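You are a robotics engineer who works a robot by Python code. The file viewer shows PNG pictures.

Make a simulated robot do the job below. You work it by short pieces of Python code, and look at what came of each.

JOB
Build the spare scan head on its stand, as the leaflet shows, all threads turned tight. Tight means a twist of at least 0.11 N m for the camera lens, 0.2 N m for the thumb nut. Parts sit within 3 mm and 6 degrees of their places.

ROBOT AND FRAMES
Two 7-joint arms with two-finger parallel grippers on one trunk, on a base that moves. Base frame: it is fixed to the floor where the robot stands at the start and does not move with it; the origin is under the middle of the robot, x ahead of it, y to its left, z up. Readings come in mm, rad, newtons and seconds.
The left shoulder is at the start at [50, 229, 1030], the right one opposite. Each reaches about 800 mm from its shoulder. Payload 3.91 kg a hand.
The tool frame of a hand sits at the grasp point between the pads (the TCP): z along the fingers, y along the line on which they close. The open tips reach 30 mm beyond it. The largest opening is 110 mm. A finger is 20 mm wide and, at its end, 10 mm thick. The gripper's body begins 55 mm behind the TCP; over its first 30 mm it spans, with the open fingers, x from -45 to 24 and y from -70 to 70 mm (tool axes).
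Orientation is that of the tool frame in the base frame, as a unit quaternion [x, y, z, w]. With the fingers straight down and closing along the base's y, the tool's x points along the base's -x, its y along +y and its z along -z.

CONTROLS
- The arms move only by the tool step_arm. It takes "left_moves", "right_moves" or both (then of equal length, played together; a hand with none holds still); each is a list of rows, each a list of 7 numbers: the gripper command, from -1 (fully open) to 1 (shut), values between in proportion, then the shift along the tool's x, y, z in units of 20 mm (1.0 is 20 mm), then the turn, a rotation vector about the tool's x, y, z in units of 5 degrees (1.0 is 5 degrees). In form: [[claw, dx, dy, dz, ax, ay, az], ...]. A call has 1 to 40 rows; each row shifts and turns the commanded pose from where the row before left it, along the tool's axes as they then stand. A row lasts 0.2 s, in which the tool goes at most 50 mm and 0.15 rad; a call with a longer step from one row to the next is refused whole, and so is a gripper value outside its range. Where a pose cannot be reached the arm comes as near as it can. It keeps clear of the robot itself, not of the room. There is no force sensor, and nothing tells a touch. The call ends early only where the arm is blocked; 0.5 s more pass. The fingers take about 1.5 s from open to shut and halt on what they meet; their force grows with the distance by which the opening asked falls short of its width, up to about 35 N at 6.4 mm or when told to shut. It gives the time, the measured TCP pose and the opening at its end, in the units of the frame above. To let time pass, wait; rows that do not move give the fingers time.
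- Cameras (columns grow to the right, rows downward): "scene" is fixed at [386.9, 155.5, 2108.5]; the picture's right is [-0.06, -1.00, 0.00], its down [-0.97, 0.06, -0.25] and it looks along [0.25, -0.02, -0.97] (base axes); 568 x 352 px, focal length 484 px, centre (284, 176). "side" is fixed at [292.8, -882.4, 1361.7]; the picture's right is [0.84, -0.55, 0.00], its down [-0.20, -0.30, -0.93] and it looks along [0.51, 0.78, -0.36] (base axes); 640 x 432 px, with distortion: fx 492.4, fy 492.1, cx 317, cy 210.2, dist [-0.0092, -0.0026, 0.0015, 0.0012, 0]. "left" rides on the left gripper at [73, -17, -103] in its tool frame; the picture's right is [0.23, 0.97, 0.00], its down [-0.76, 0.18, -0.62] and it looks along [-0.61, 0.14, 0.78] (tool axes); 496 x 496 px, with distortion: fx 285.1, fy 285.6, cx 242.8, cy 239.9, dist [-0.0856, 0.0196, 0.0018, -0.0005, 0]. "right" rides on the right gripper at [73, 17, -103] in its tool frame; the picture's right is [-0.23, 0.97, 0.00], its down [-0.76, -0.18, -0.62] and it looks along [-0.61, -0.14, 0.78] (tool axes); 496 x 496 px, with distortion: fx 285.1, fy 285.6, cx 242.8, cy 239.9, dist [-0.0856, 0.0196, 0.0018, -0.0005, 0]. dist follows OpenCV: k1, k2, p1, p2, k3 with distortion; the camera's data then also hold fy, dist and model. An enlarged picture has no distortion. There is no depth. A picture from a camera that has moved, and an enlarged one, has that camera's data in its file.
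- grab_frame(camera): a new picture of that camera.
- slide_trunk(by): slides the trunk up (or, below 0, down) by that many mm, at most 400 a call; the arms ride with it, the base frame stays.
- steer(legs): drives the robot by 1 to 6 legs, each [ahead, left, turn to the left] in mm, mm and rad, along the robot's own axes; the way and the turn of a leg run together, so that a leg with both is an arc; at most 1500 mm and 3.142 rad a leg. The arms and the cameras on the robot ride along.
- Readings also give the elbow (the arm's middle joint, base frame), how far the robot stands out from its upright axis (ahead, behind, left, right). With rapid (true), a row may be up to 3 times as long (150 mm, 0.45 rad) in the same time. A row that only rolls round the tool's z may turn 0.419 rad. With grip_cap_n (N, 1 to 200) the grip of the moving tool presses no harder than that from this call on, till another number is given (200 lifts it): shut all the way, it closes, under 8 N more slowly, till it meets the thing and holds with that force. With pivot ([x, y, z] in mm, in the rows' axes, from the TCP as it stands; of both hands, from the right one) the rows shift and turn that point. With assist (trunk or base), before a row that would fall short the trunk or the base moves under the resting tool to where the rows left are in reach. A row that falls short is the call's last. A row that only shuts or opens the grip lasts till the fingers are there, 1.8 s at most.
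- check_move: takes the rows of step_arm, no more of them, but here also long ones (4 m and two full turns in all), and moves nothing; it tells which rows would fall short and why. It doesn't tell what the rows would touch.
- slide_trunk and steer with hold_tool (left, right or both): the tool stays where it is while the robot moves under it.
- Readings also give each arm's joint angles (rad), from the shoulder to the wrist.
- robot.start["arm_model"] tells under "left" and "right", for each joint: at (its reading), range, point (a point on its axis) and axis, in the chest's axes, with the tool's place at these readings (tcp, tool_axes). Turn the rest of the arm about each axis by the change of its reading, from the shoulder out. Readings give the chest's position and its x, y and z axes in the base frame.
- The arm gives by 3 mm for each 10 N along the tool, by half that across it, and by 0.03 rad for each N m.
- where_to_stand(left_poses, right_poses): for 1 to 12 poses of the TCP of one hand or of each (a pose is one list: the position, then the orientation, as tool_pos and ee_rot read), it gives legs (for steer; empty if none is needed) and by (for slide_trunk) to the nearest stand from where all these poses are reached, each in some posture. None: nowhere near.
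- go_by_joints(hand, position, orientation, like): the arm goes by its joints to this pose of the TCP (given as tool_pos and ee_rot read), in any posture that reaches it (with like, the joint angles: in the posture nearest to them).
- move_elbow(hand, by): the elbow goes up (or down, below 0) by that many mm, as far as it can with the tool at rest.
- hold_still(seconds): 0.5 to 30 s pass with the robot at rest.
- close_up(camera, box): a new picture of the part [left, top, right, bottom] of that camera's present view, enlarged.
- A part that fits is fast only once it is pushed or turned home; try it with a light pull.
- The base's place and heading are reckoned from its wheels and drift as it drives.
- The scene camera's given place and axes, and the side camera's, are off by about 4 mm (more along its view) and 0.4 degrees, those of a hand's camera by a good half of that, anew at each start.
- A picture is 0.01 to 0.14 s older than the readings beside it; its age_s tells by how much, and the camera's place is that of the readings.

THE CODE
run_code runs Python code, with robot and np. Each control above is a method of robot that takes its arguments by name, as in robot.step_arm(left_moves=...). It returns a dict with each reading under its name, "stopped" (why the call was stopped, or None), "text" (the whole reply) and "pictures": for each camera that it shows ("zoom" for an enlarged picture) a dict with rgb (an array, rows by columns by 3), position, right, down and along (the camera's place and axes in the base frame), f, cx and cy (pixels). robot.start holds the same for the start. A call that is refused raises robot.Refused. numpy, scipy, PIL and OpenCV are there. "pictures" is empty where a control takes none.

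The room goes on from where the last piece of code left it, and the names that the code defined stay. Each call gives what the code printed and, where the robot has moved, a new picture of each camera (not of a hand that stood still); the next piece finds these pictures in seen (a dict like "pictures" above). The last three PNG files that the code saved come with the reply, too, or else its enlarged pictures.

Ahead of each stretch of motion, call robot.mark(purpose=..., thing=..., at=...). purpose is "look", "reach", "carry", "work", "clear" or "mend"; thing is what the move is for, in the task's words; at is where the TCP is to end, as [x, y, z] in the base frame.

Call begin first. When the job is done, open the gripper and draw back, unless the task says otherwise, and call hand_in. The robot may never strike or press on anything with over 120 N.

Request:
begin()

```text
The code runs in /workdir/runs/start0.
t: 0.0
left_tool_pos: [437.4, 172.0, 1235.6]
left_ee_rot: [-0.001, 1.0, -0.001, 0.0]
left_width: 109.7
left_joint angles: [2.618, 0.312, -2.126, 0.983, 2.466, -2.011, 0.59]
left_elbow: [208.5, 307.7, 1283.0]
right_tool_pos: [328.5, -126.7, 1190.5]
right_ee_rot: [0.0, 1.0, 0.001, 0.0]
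right_width: 110.1
right_joint angles: [2.431, 0.546, -1.517, 1.573, -0.773, 2.011, -1.904]
right_elbow: [227.3, -373.5, 1237.9]
trunk travel left (down, up): [-250.0, 253.0]
robot x, y, heading: [-2.6, 4.7, 0.001]
stands out: [484.0, 295.0, 382.0, 435.0]
chest position: [-1.0, 0.3, 1030.4]
chest axes: [[1.0, 0.0, 0.0], [0.0, 1.0, 0.0], [0.0, 0.0, 1.0]]
at 0 s; pictures: scene, right, left, side
```

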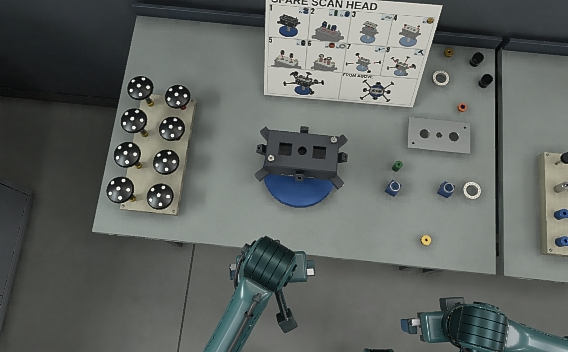

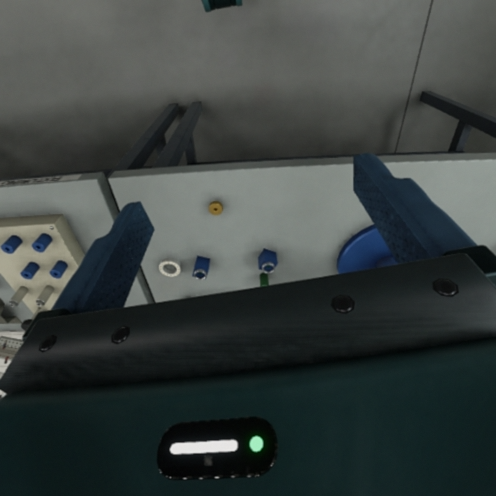

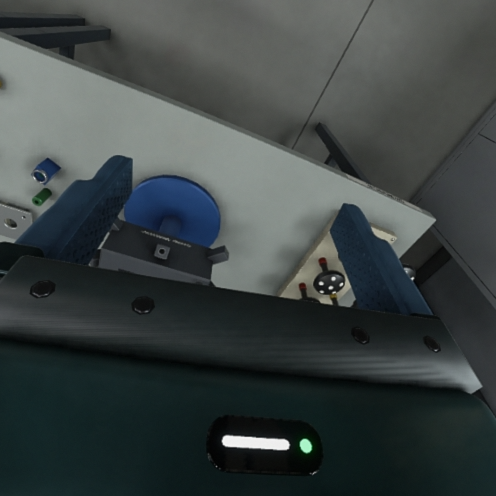

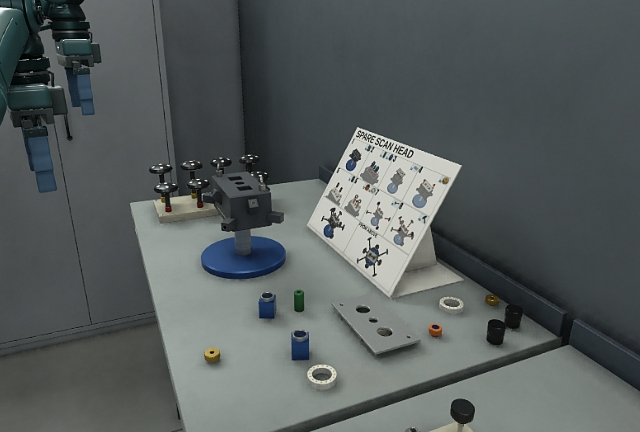

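```python
from PIL import Image
import cv2
def save(p,name,scale=1):
    im=Image.fromarray(np.asarray(p['rgb']).astype(np.uint8))
    if scale!=1: im=im.resize((int(im.width*scale),int(im.height*scale)),Image.LANCZOS)
    im.save(name)
def zoom(cam,box,name=None,scale=1):
    r=robot.close_up(camera=cam,box=box)
    p=r['pictures']['zoom']
    if name: save(p,name,scale)
    return p
p=zoom('scene',[255,0,450,115],'a.png')
print(p['rgb'].shape, {k:v for k,v in p.items() if k!='rgb'})
p=zoom('side',[300,115,470,305],'b.png')
print(p['rgb'].shape, {k:v for k,v in p.items() if k!='rgb'})
print(robot.start.keys())
print(robot.start['text'])
print(robot.start['arm_model'])
```

```text
(352, 568, 3) {'position': array([ 386.9,  155.5, 2108.5]), 'right': array([-0.062 , -0.9981,  0.    ]), 'down': array([-0.9652,  0.0599, -0.2547]), 'along': array([ 0.2542, -0.0158, -0.967 ]), 'f': 1408.5, 'cx': 84.5, 'cy': 512.7, 'age_s': 0.087}
(435, 640, 3) {'position': array([ 292.8, -882.4, 1361.7]), 'right': array([ 0.8364, -0.5482,  0.    ]), 'down': array([-0.1956, -0.2985, -0.9341]), 'along': array([ 0.5121,  0.7813, -0.3569]), 'f': 1126.3, 'cx': 164.2, 'cy': 218.1, 'age_s': 0.106}
dict_keys(['stopped', 'text', 't', 'left_tool_pos', 'left_ee_rot', 'left_width', 'left_joint angles', 'left_elbow', 'right_tool_pos', 'right_ee_rot', 'right_width', 'right_joint angles', 'right_elbow', 'trunk travel left (down, up)', 'robot x, y, heading', 'stands out', 'chest position', 'chest axes', 'pictures', 'arm_model'])
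t: 0.0
left_tool_pos: [437.4, 172.0, 1235.6]
left_ee_rot: [-0.001, 1.0, -0.001, 0.0]
left_width: 109.7
left_joint angles: [2.618, 0.312, -2.126, 0.983, 2.466, -2.011, 0.59]
left_elbow: [208.5, 307.7, 1283.0]
right_tool_pos: [328.5, -126.7, 1190.5]
right_ee_rot: [0.0, 1.0, 0.001, 0.0]
right_width: 110.1
right_joint angles: [2.431, 0.546, -1.517, 1.573, -0.773, 2.011, -1.904]
right_elbow: [227.3, -373.5, 1237.9]
trunk travel left (down, up): [-250.0, 253.0]
robot x, y, heading: [-2.6, 4.7, 0.001]
stands out: [484.0, 295.0, 382.0, 435.0]
chest position: [-1.0, 0.3, 1030.4]
chest axes: [[1.0, 0.0, 0.0], [0.0, 1.0, 0.0], [0.0, 0.0, 1.0]]
{'left': {'at': [2.61747, 0.31329, -2.12651, 0.98279, 2.46667, -2.0101, 0.5894], 'range': [[-1.15192, 2.96706], [-0.40143, 2.56563], [-2.56563, 2.56563], [0.03491, 2.51327], [-2.86234, 2.86234], [-2.00713, 2.00713], [-3.00197, 3.00197]], 'point': [[50.0, 164.6, 0.0], [50.0, 229.0, 0.0], [94.3, 257.7, 76.6], [209.3, 308.4, 254.6], [283.0, 274.3, 309.6], [436.7, 172.0, 396.5], [436.7, 172.0, 341.5]], 'axis': [[0.0, -1.0, 0.0], [-0.8658, 0.0, 0.5004], [-0.476, -0.3082, -0.8237], [0.6541, 0.5019, -0.5659], [-0.7531, 0.5014, -0.4259], [-0.5544, -0.8322, 0.0007], [-0.0002, 0.0009, 1.0]], 'slides': [False, False, False, False, False, False, False], 'tcp': [436.7, 171.9, 206.5], 'tool_axes': [[-1.0, -0.0017, -0.0002], [-0.0017, 1.0, -0.0009], [0.0002, -0.0009, -1.0]]}, 'right': {'at': [2.43072, 0.54594, -1.51617, 1.57307, -0.77301, 2.00992, -1.90415], 'range': [[-1.15192, 2.96706], [-0.40143, 2.56563], [-2.56563, 2.56563], [0.03491, 2.51327], [-2.86234, 2.86234], [-2.00713, 2.00713], [-3.00197, 3.00197]], 'point': [[50.0, -164.6, 0.0], [50.0, -229.0, 0.0], [101.9, -277.3, 60.2], [228.8, -372.9, 209.3], [268.4, -301.2, 263.3], [328.7, -126.8, 350.4],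 [328.8, -126.8, 295.4]], 'axis': [[0.0, -1.0, 0.0], [0.7578, 0.0, -0.6525], [0.5577, -0.5192, 0.6477], [-0.7751, -0.0466, 0.6301], [0.2956, 0.8546, 0.4269], [-0.9448, 0.3277, -0.0019], [0.0024, 0.0012, -1.0]], 'slides': [False, False, False, False, False, False, False], 'tcp': [329.1, -126.6, 160.4], 'tool_axes': [[-1.0, 0.0006, -0.0024], [0.0006, 1.0, 0.0012], [0.0024, 0.0012, -1.0]]}}
at 0 s; pictures: a.png, b.png
```

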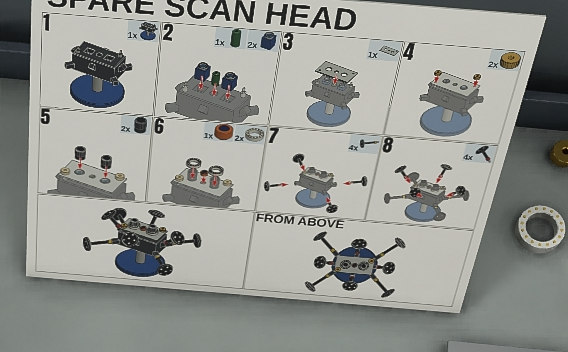

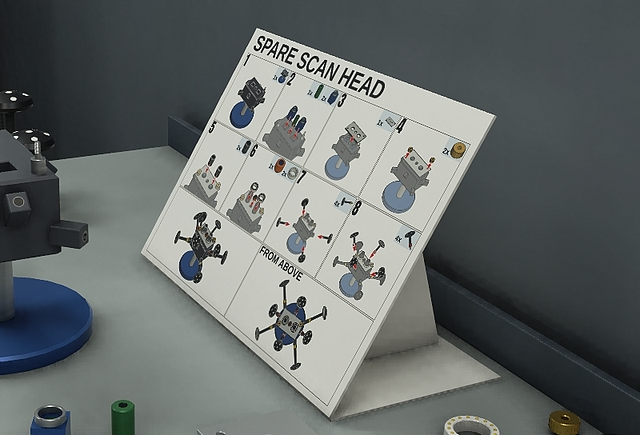

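```python
zoom('scene',[264,2,354,58],'a.png',2)
zoom('scene',[345,6,435,62],'b.png',2)
zoom('scene',[262,36,352,92],'c.png',2)
```

```text
at 0 s; pictures: a.png, b.png, c.png
```

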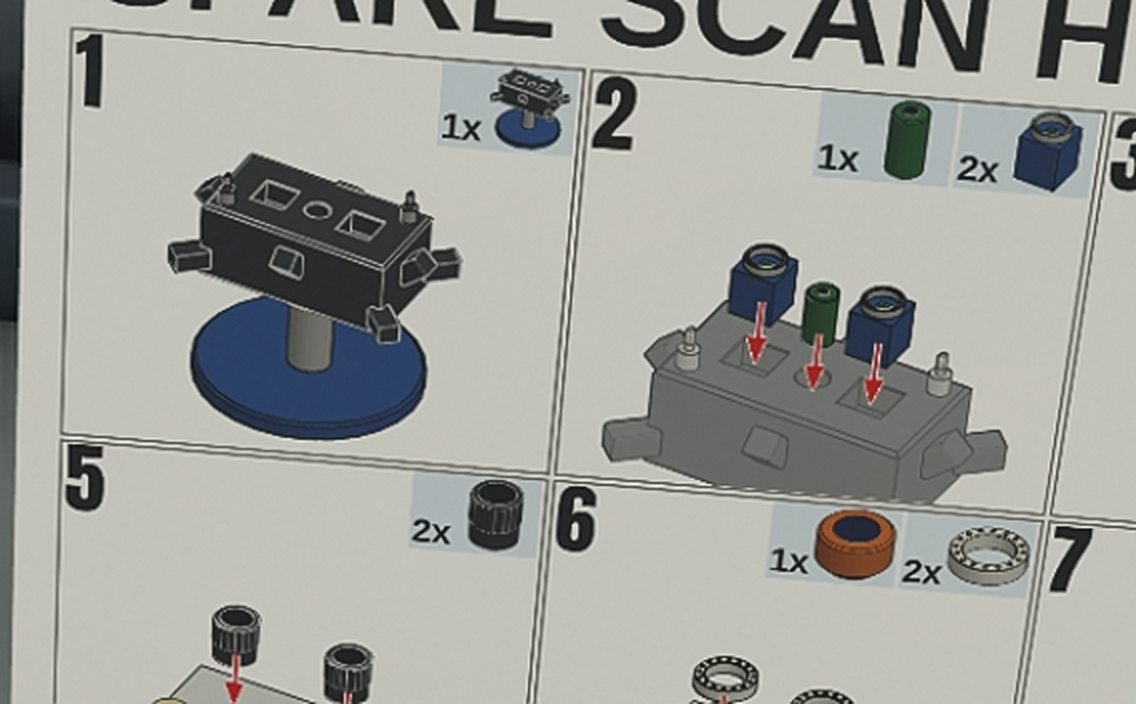

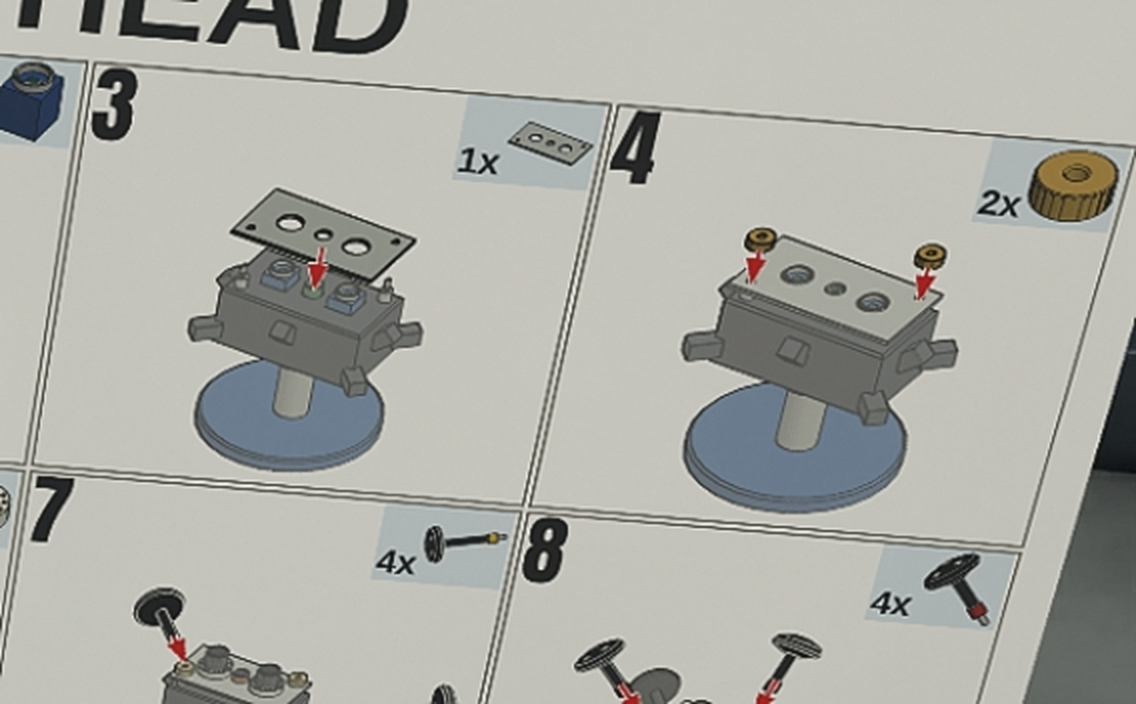

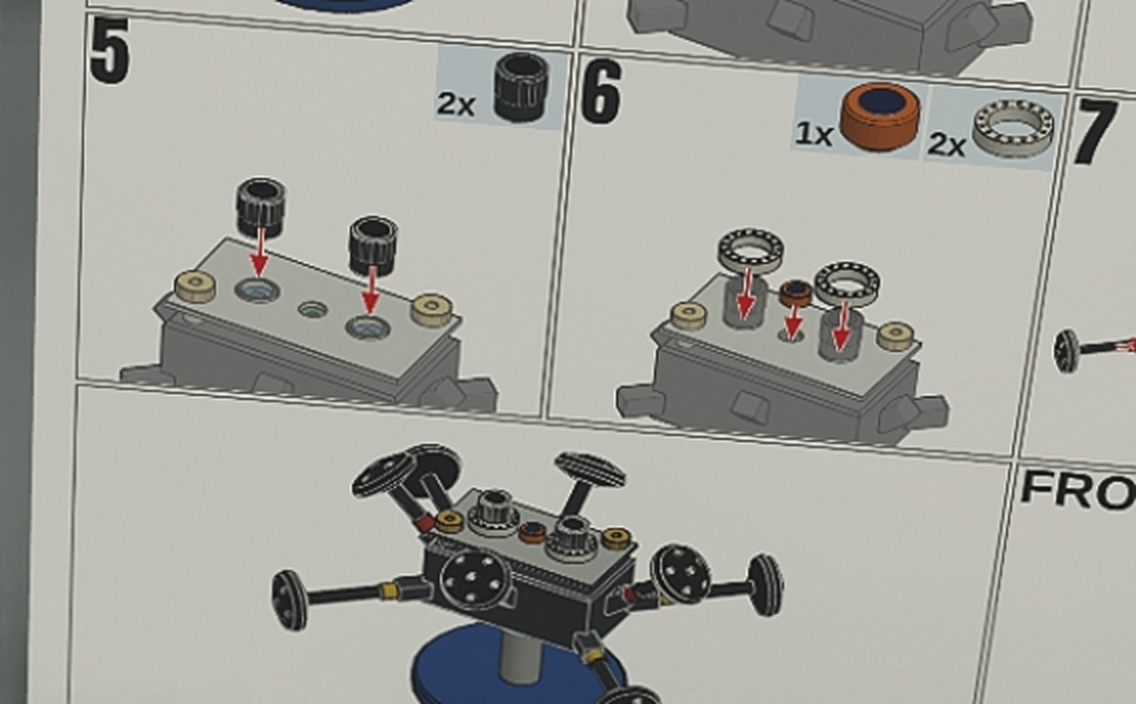

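```python
zoom('scene',[340,42,430,98],'a.png',2)
zoom('scene',[270,62,340,106],'b.png',2)
zoom('scene',[342,68,412,112],'c.png',2)
```

```text
at 0 s; pictures: a.png, b.png, c.png
```

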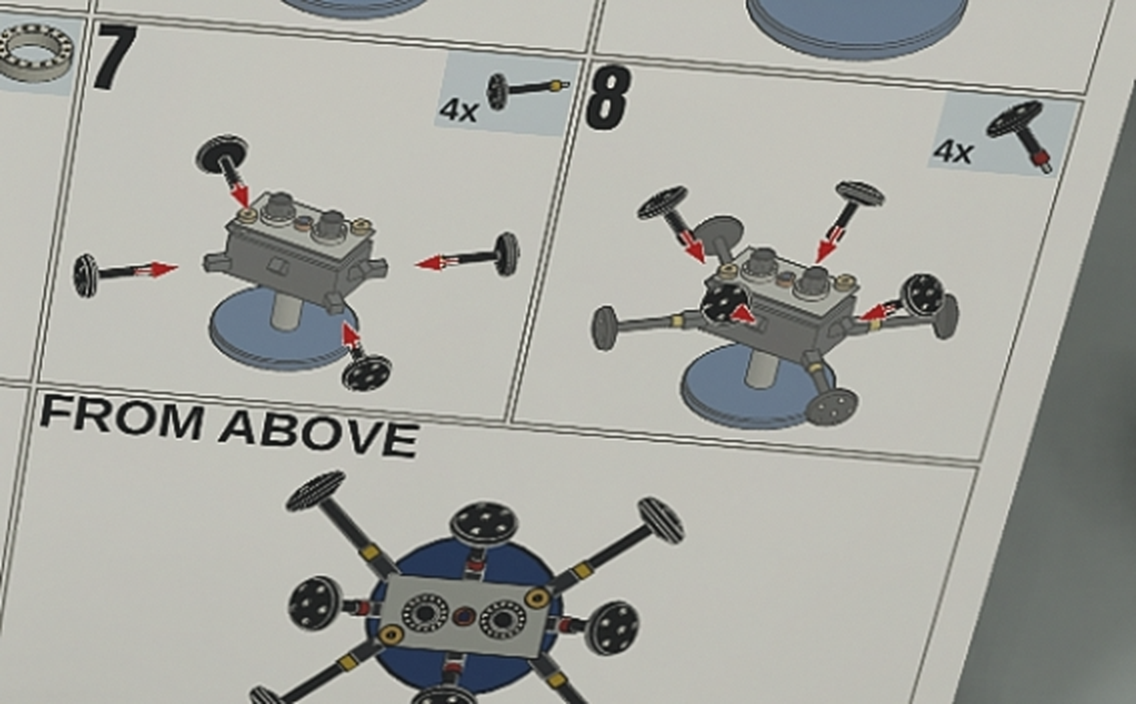

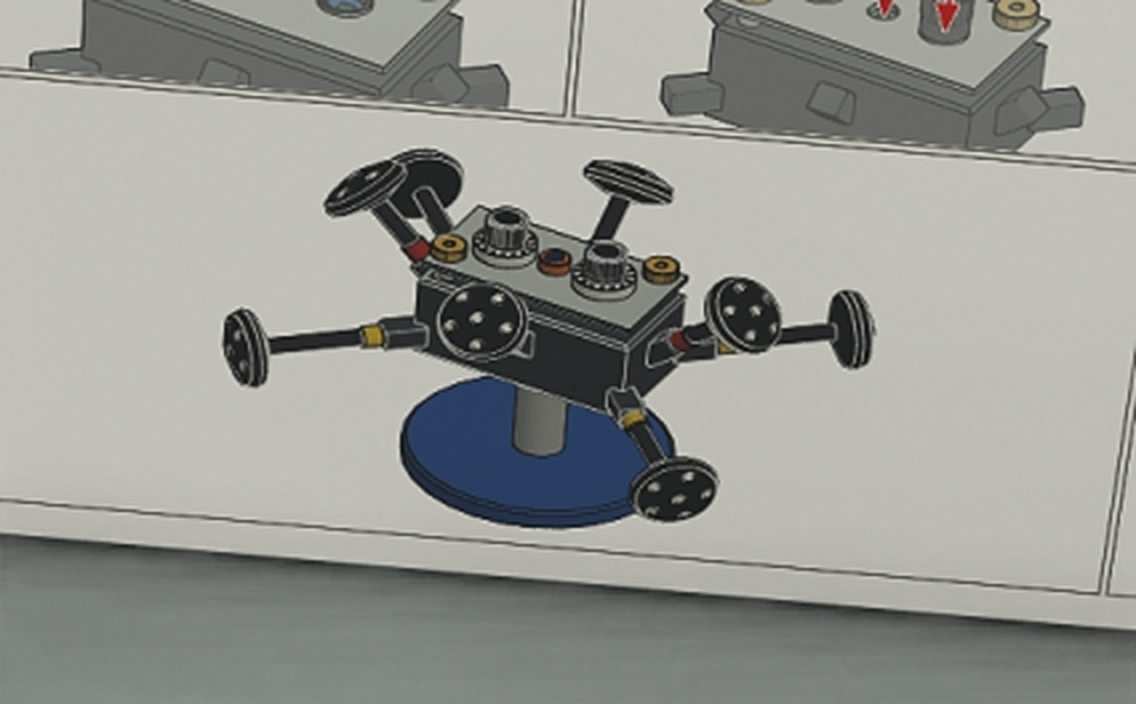

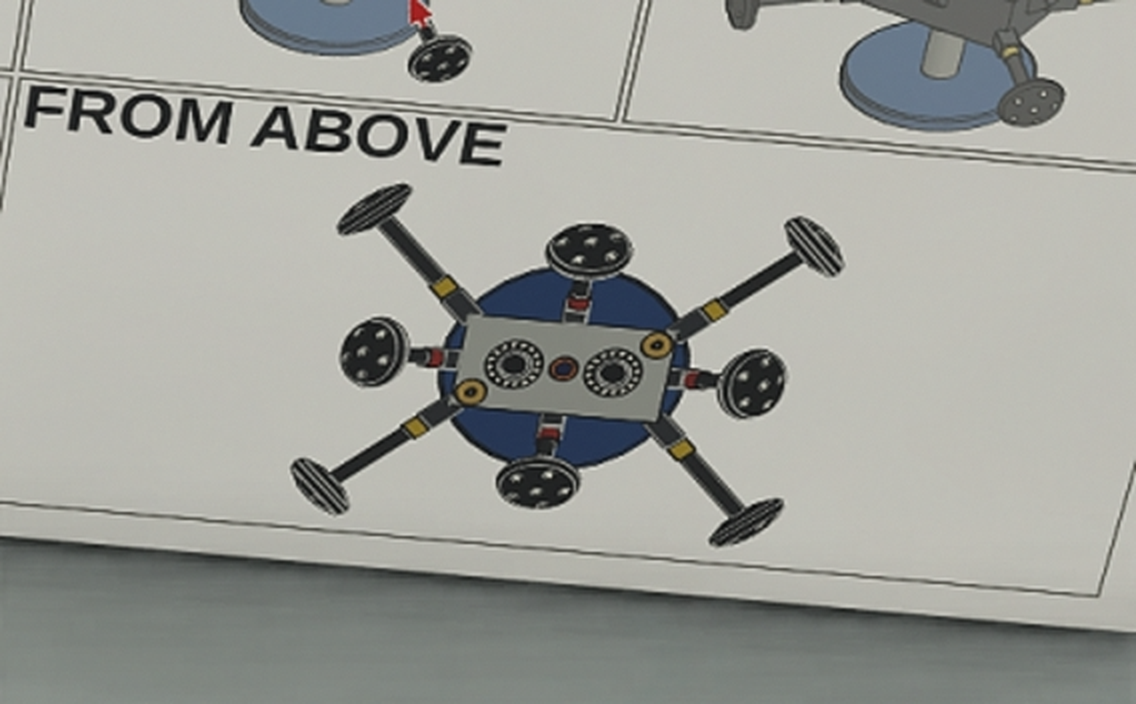

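```python
zoom('scene',[245,118,360,215],'a.png',2)
zoom('scene',[375,30,510,255],'b.png',2)
zoom('scene',[95,70,210,220],'c.png',2)
```

```text
at 0 s; pictures: a.png, b.png, c.png
```

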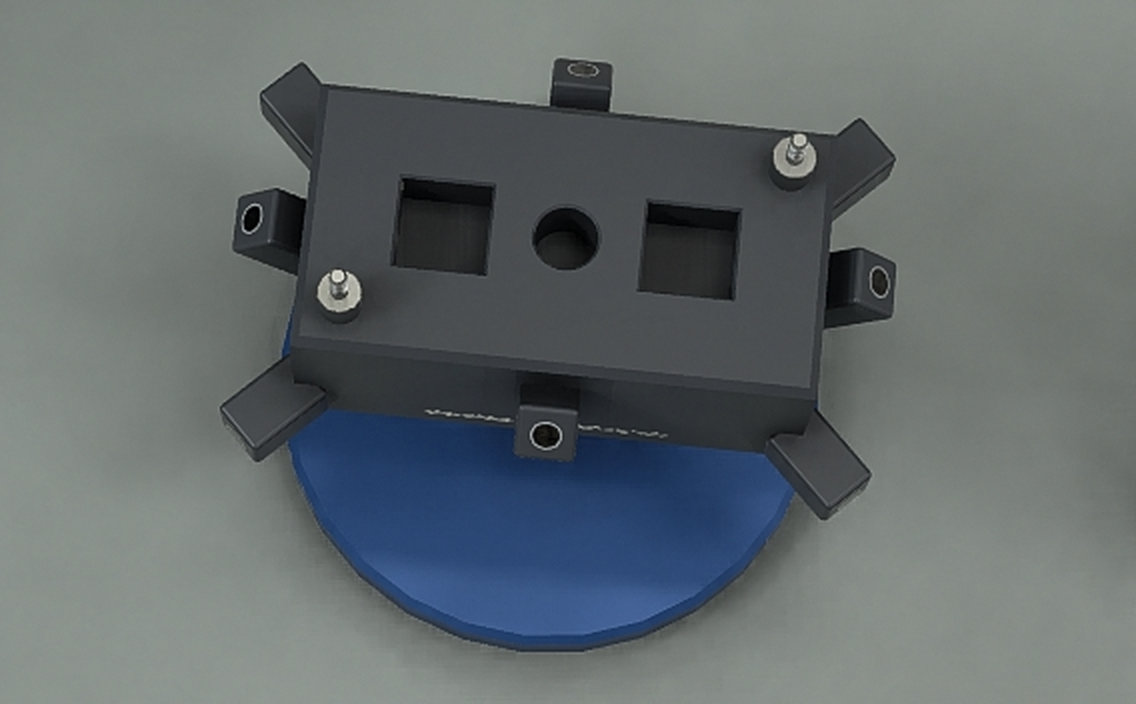

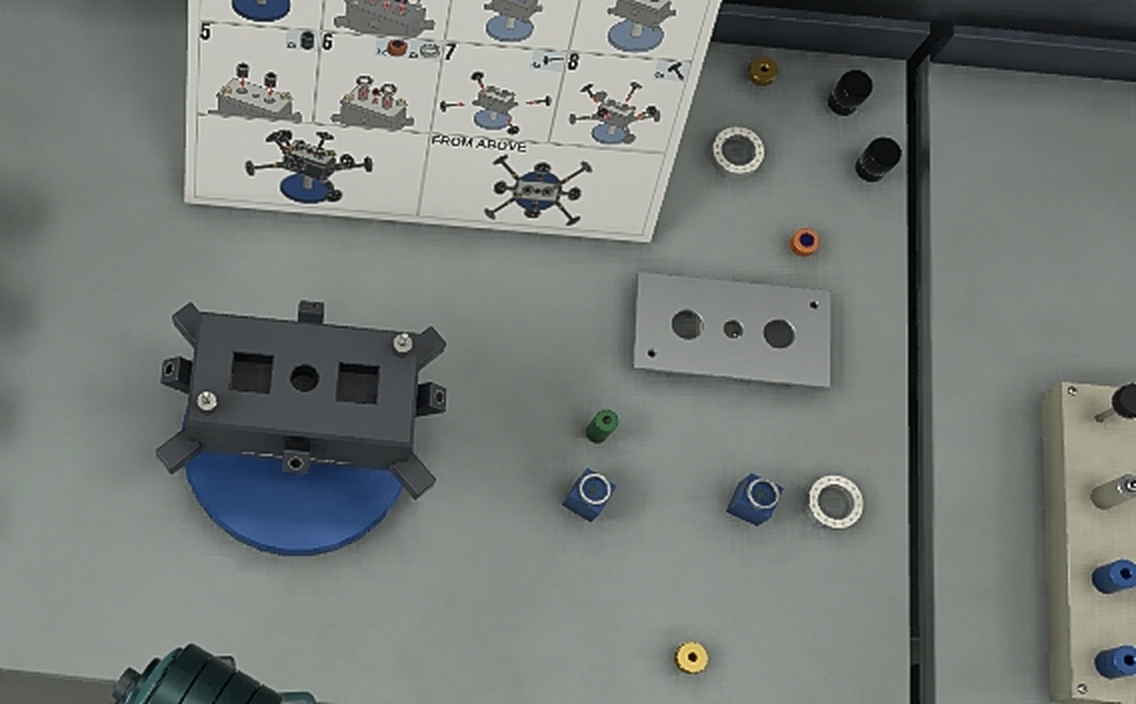

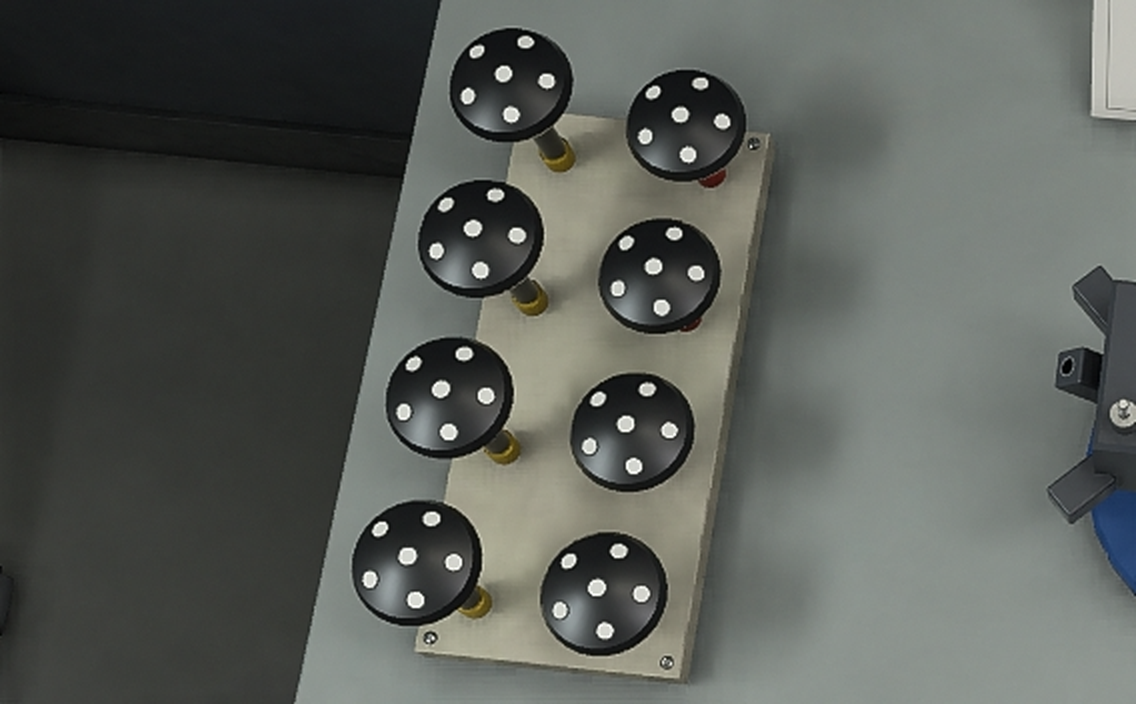

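```python
zoom('side',[140,140,300,280],'a.png',2)
zoom('side',[190,275,370,400],'b.png',2)
zoom('side',[360,270,540,390],'c.png',2)
```

```text
at 0 s; pictures: a.png, b.png, c.png
```

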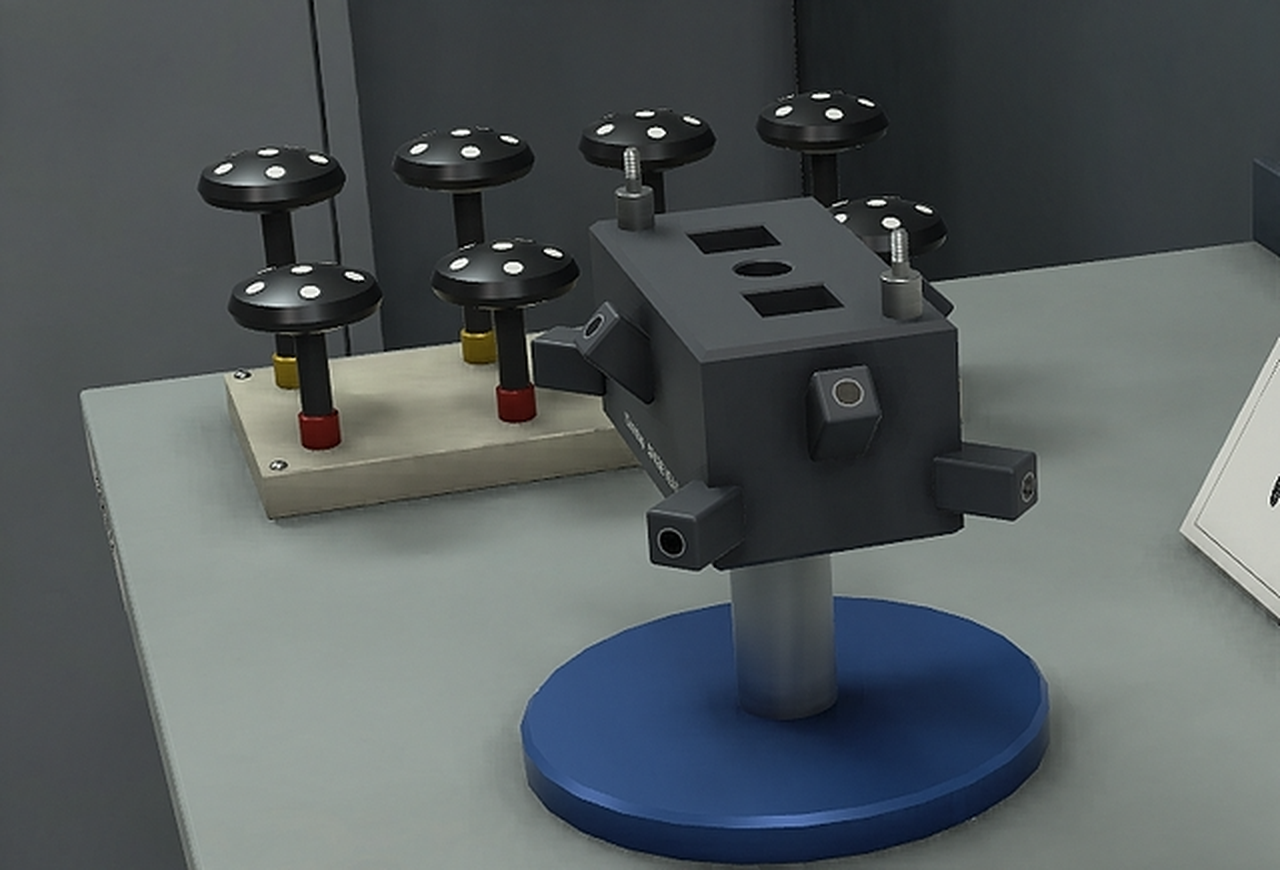

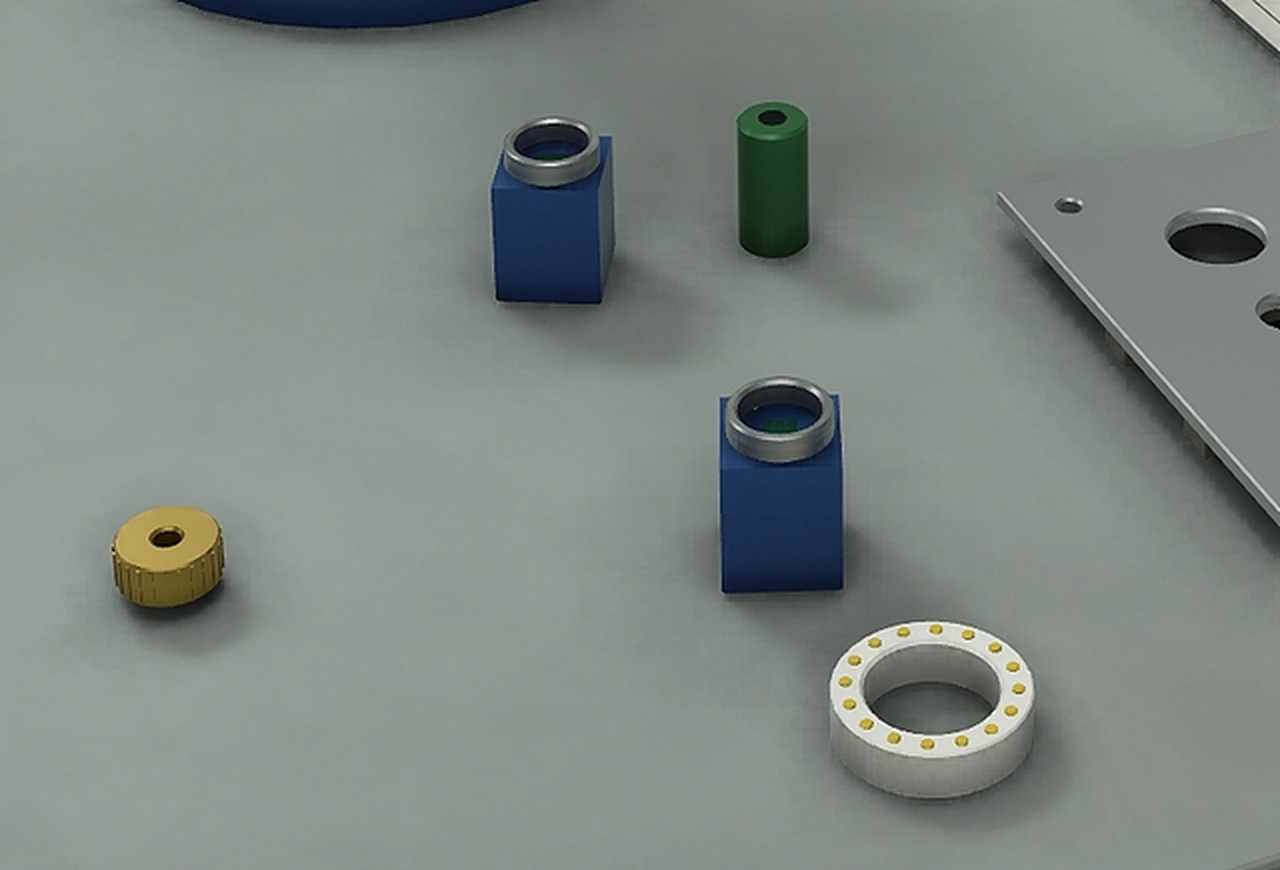

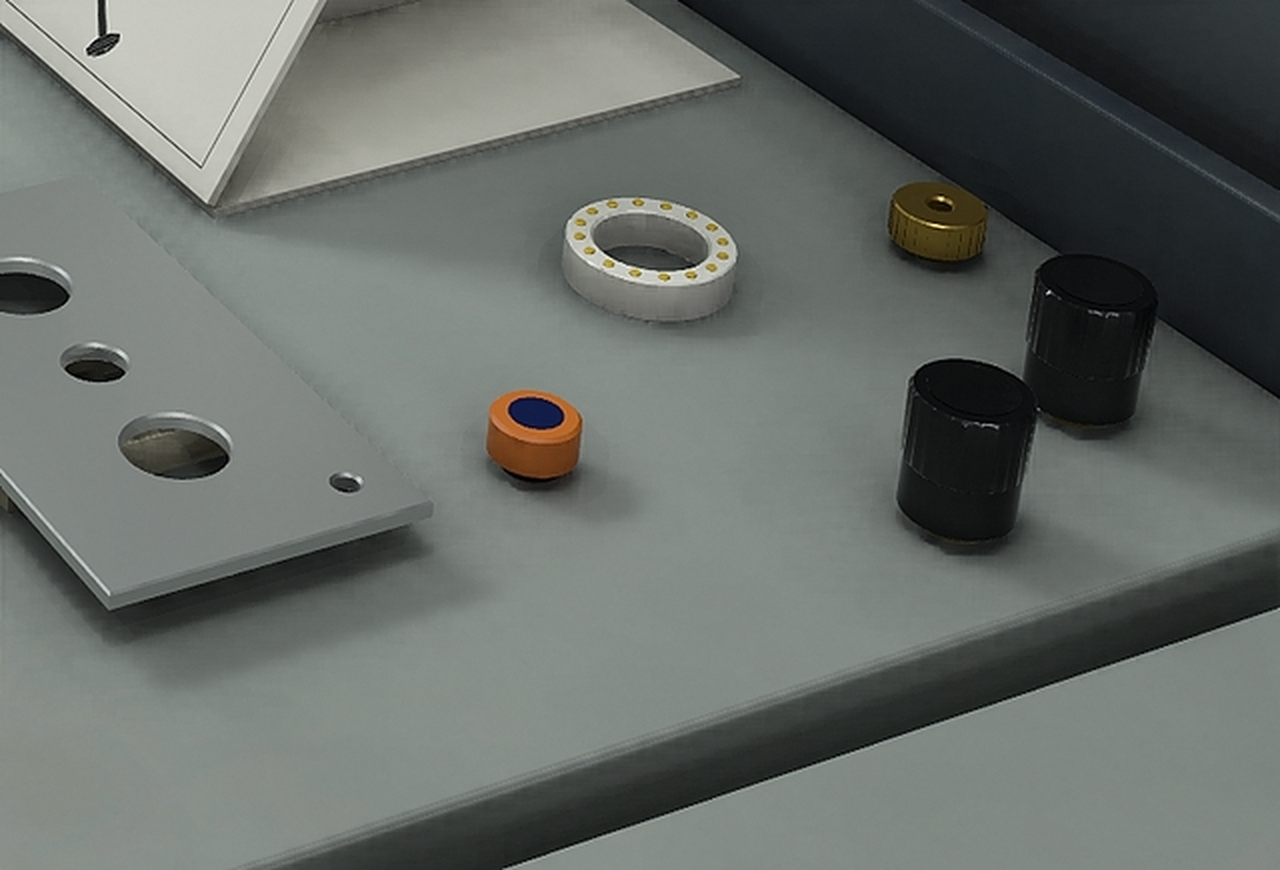

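```python
zoom('left',[110,170,240,300],'a.png',2)
zoom('right',[0,160,180,380],'b.png',2)
zoom('left',[260,170,440,330],'c.png',2)
```

```text
at 0 s; pictures: a.png, b.png, c.png
```

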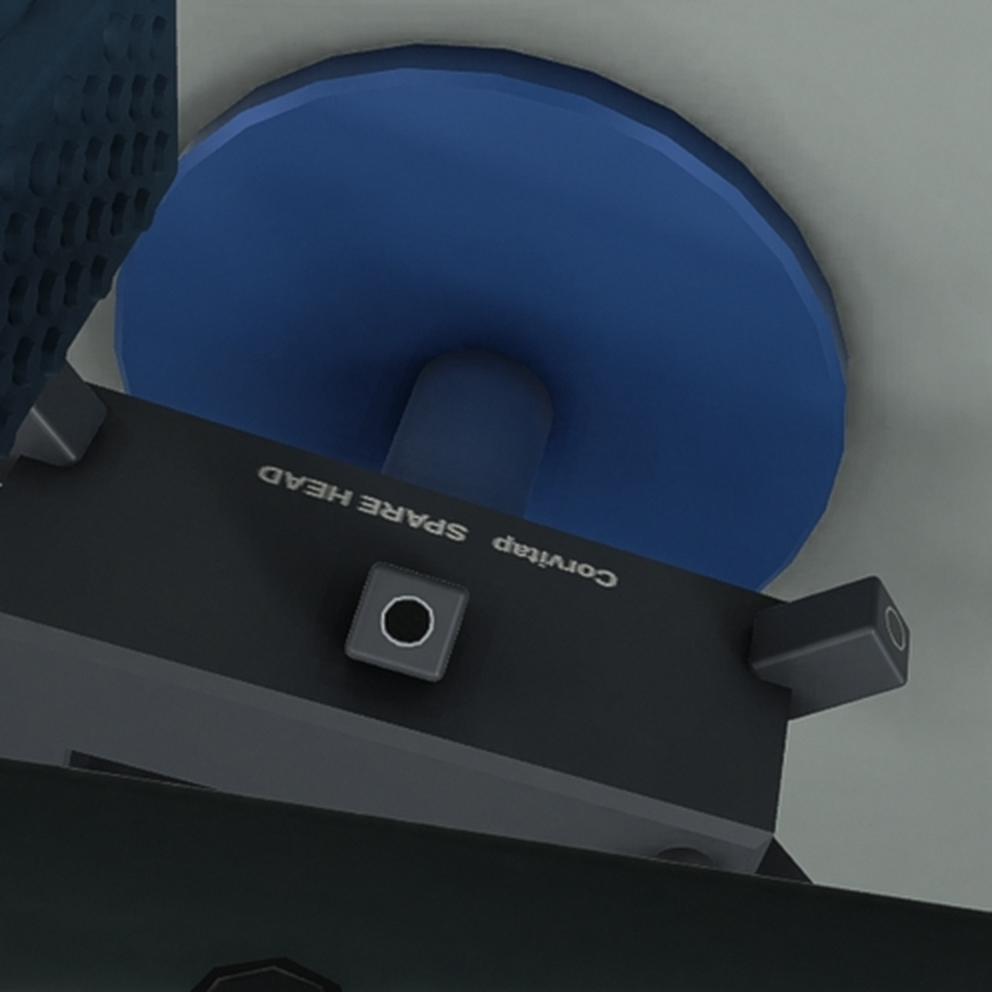

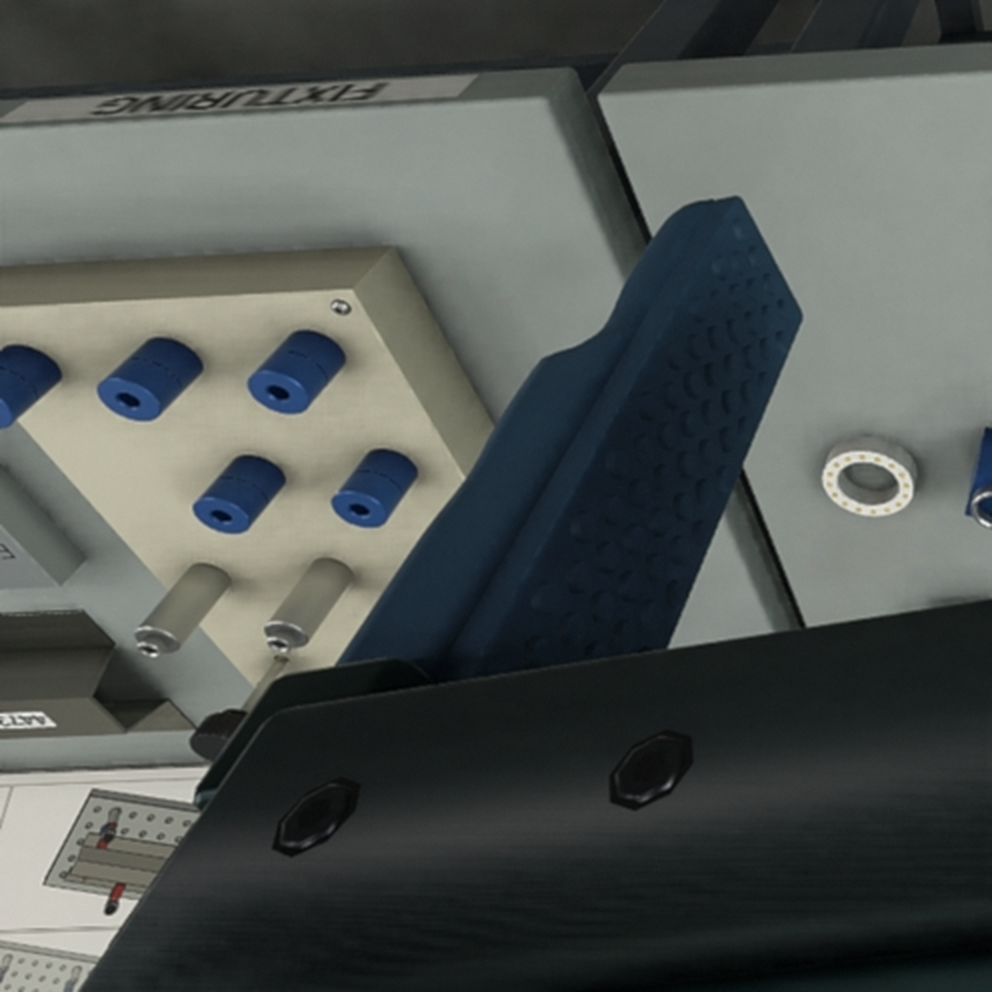

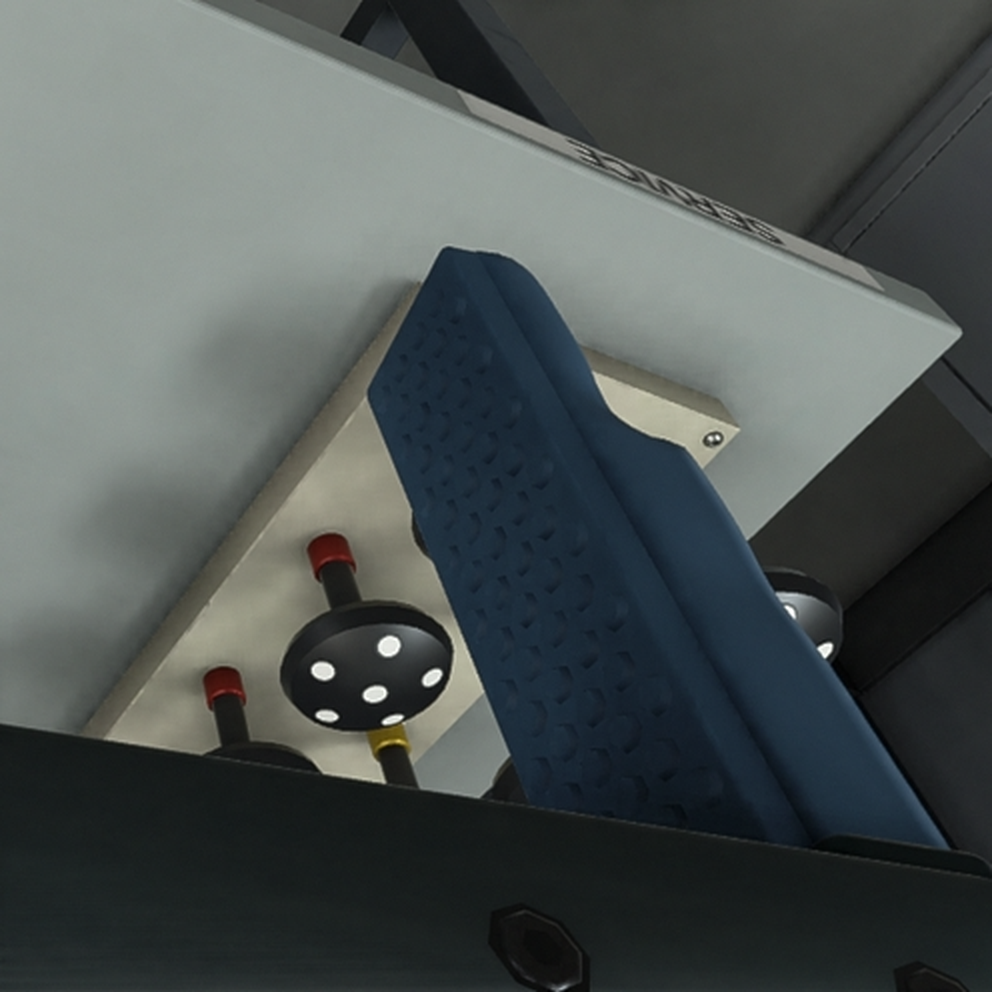

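```python
from scipy.spatial.transform import Rotation as Rot
from scipy.optimize import least_squares
from PIL import ImageDraw
np.set_printoptions(precision=2,suppress=True,linewidth=150)
Z={}
def Zm(key,cam,box):
    p=robot.close_up(camera=cam,box=box)['pictures']['zoom']; p['cam']=cam; Z[key]=p; return p
def axes(p):
    M=np.array([p['right'],p['down'],p['along']],float)
    U,S,Vt=np.linalg.svd(M); return U@Vt
def ray(p,u,v):
    fy=p.get('fy',p['f'])
    x=(u-p['cx'])/p['f']; y=(v-p['cy'])/fy
    if 'dist' in p and p['dist'] is not None:
        K=np.array([[p['f'],0,p['cx']],[0,fy,p['cy']],[0,0,1.]])
        x,y=cv2.undistortPoints(np.array([[[u,v]]],float),K,np.array(p['dist'],float))[0,0]
    d=np.array([x,y,1.])@axes(p)
    return np.array(p['position'],float),d/np.linalg.norm(d)
def proj(p,X):
    X=np.atleast_2d(np.array(X,float)); c=(X-np.array(p['position']))@axes(p).T
    x=c[:,0]/c[:,2]; y=c[:,1]/c[:,2]
    if 'dist' in p and p['dist'] is not None:
        k1,k2,p1,p2,k3=p['dist']; r2=x*x+y*y; g=1+k1*r2+k2*r2*r2+k3*r2**3
        x,y=x*g+2*p1*x*y+p2*(r2+2*x*x), y*g+p1*(r2+2*y*y)+2*p2*x*y
    return np.c_[p['cx']+p['f']*x,p['cy']+p.get('fy',p['f'])*y]
def onz(p,u,v,z):
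    o,d=ray(p,u,v); return o+d*(z-o[2])/d[2]
def tri(obs):
    A=np.zeros((3,3));b=np.zeros(3);R=[]
    for p,u,v in obs:
        o,d=ray(p,u,v); M=np.eye(3)-np.outer(d,d); A+=M;b+=M@o;R.append((o,M))
    X=np.linalg.solve(A,b)
    return X,[round(float(np.linalg.norm(M@(X-o))),2) for o,M in R]
def show(p,name,scale=2,pts=None,lines=None,gamma=1.0,crop=None):
    a=np.asarray(p['rgb']).astype(float)/255
    a=(np.clip(a,0,1)**gamma*255).astype(np.uint8)
    x0=y0=0
    if crop: x0,y0,x1,y1=crop; a=a[y0:y1,x0:x1]
    im=Image.fromarray(a); im=im.resize((int(im.width*scale),int(im.height*scale)),Image.BICUBIC)
    d=ImageDraw.Draw(im)
    T=lambda q:((q[0]-x0+0.5)*scale-0.5,(q[1]-y0+0.5)*scale-0.5)
    if pts is not None:
        for q in proj(p,pts):
            u,v=T(q); d.line([u-5,v,u+5,v],fill=(255,0,0)); d.line([u,v-5,u,v+5],fill=(255,0,0))
    if lines is not None:
        for L in lines:
            d.line([T(q) for q in proj(p,L)],fill=(0,255,0),width=1)
    im.save(name)
def S(u,v,scale=2): return ((u+0.5)/scale-0.5,(v+0.5)/scale-0.5)
Zm('sb','scene',[254,122,352,188]); Zm('db','side',[195,160,295,236])
show(Z['sb'],'a.png',2,gamma=0.6); show(Z['db'],'b.png',2,gamma=0.6)
for k in ['scene','side','left','right']: print(k,{a:b for a,b in robot.start['pictures'][k].items() if a!='rgb'})
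print({a:b for a,b in Z['db'].items() if a!='rgb'})
```

```text
scene {'position': array([ 386.9,  155.5, 2108.5]), 'right': array([-0.06, -1.  ,  0.  ]), 'down': array([-0.97,  0.06, -0.25]), 'along': array([ 0.25, -0.02, -0.97]), 'f': 483.6, 'cx': 284.0, 'cy': 176.0, 'age_s': 0.087}
side {'position': array([ 292.8, -882.4, 1361.7]), 'right': array([ 0.84, -0.55,  0.  ]), 'down': array([-0.2 , -0.3 , -0.93]), 'along': array([ 0.51,  0.78, -0.36]), 'f': 492.4, 'cx': 317.0, 'cy': 210.2, 'fy': 492.1, 'dist': array([-0.01, -0.  ,  0.  ,  0.  ,  0.  ]), 'model': 'radial', 'age_s': 0.106}
left {'position': array([ 363.2,  154.3, 1339.5]), 'right': array([-0.23,  0.97, -0.  ]), 'down': array([0.76, 0.18, 0.62]), 'along': array([ 0.61,  0.14, -0.78]), 'f': 285.1, 'cx': 242.8, 'cy': 239.9, 'fy': 285.6, 'dist': array([-0.09,  0.02,  0.  , -0.  ,  0.  ]), 'model': 'radial', 'age_s': 0.043}
right {'position': array([ 256. , -109.8, 1294.1]), 'right': array([0.23, 0.97, 0.  ]), 'down': array([ 0.76, -0.18,  0.62]), 'along': array([ 0.61, -0.14, -0.78]), 'f': 285.1, 'cx': 242.8, 'cy': 239.9, 'fy': 285.6, 'dist': array([-0.09,  0.02,  0.  , -0.  ,  0.  ]), 'model': 'radial', 'age_s': 0.036}
{'position': array([ 292.8, -882.4, 1361.7]), 'right': array([ 0.84, -0.55,  0.  ]), 'down': array([-0.2 , -0.3 , -0.93]), 'along': array([ 0.51,  0.78, -0.36]), 'f': 2812.7, 'cx': 732.0, 'cy': 287.5, 'age_s': 0.106, 'cam': 'side'}
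at 0 s; pictures: a.png, b.png
```

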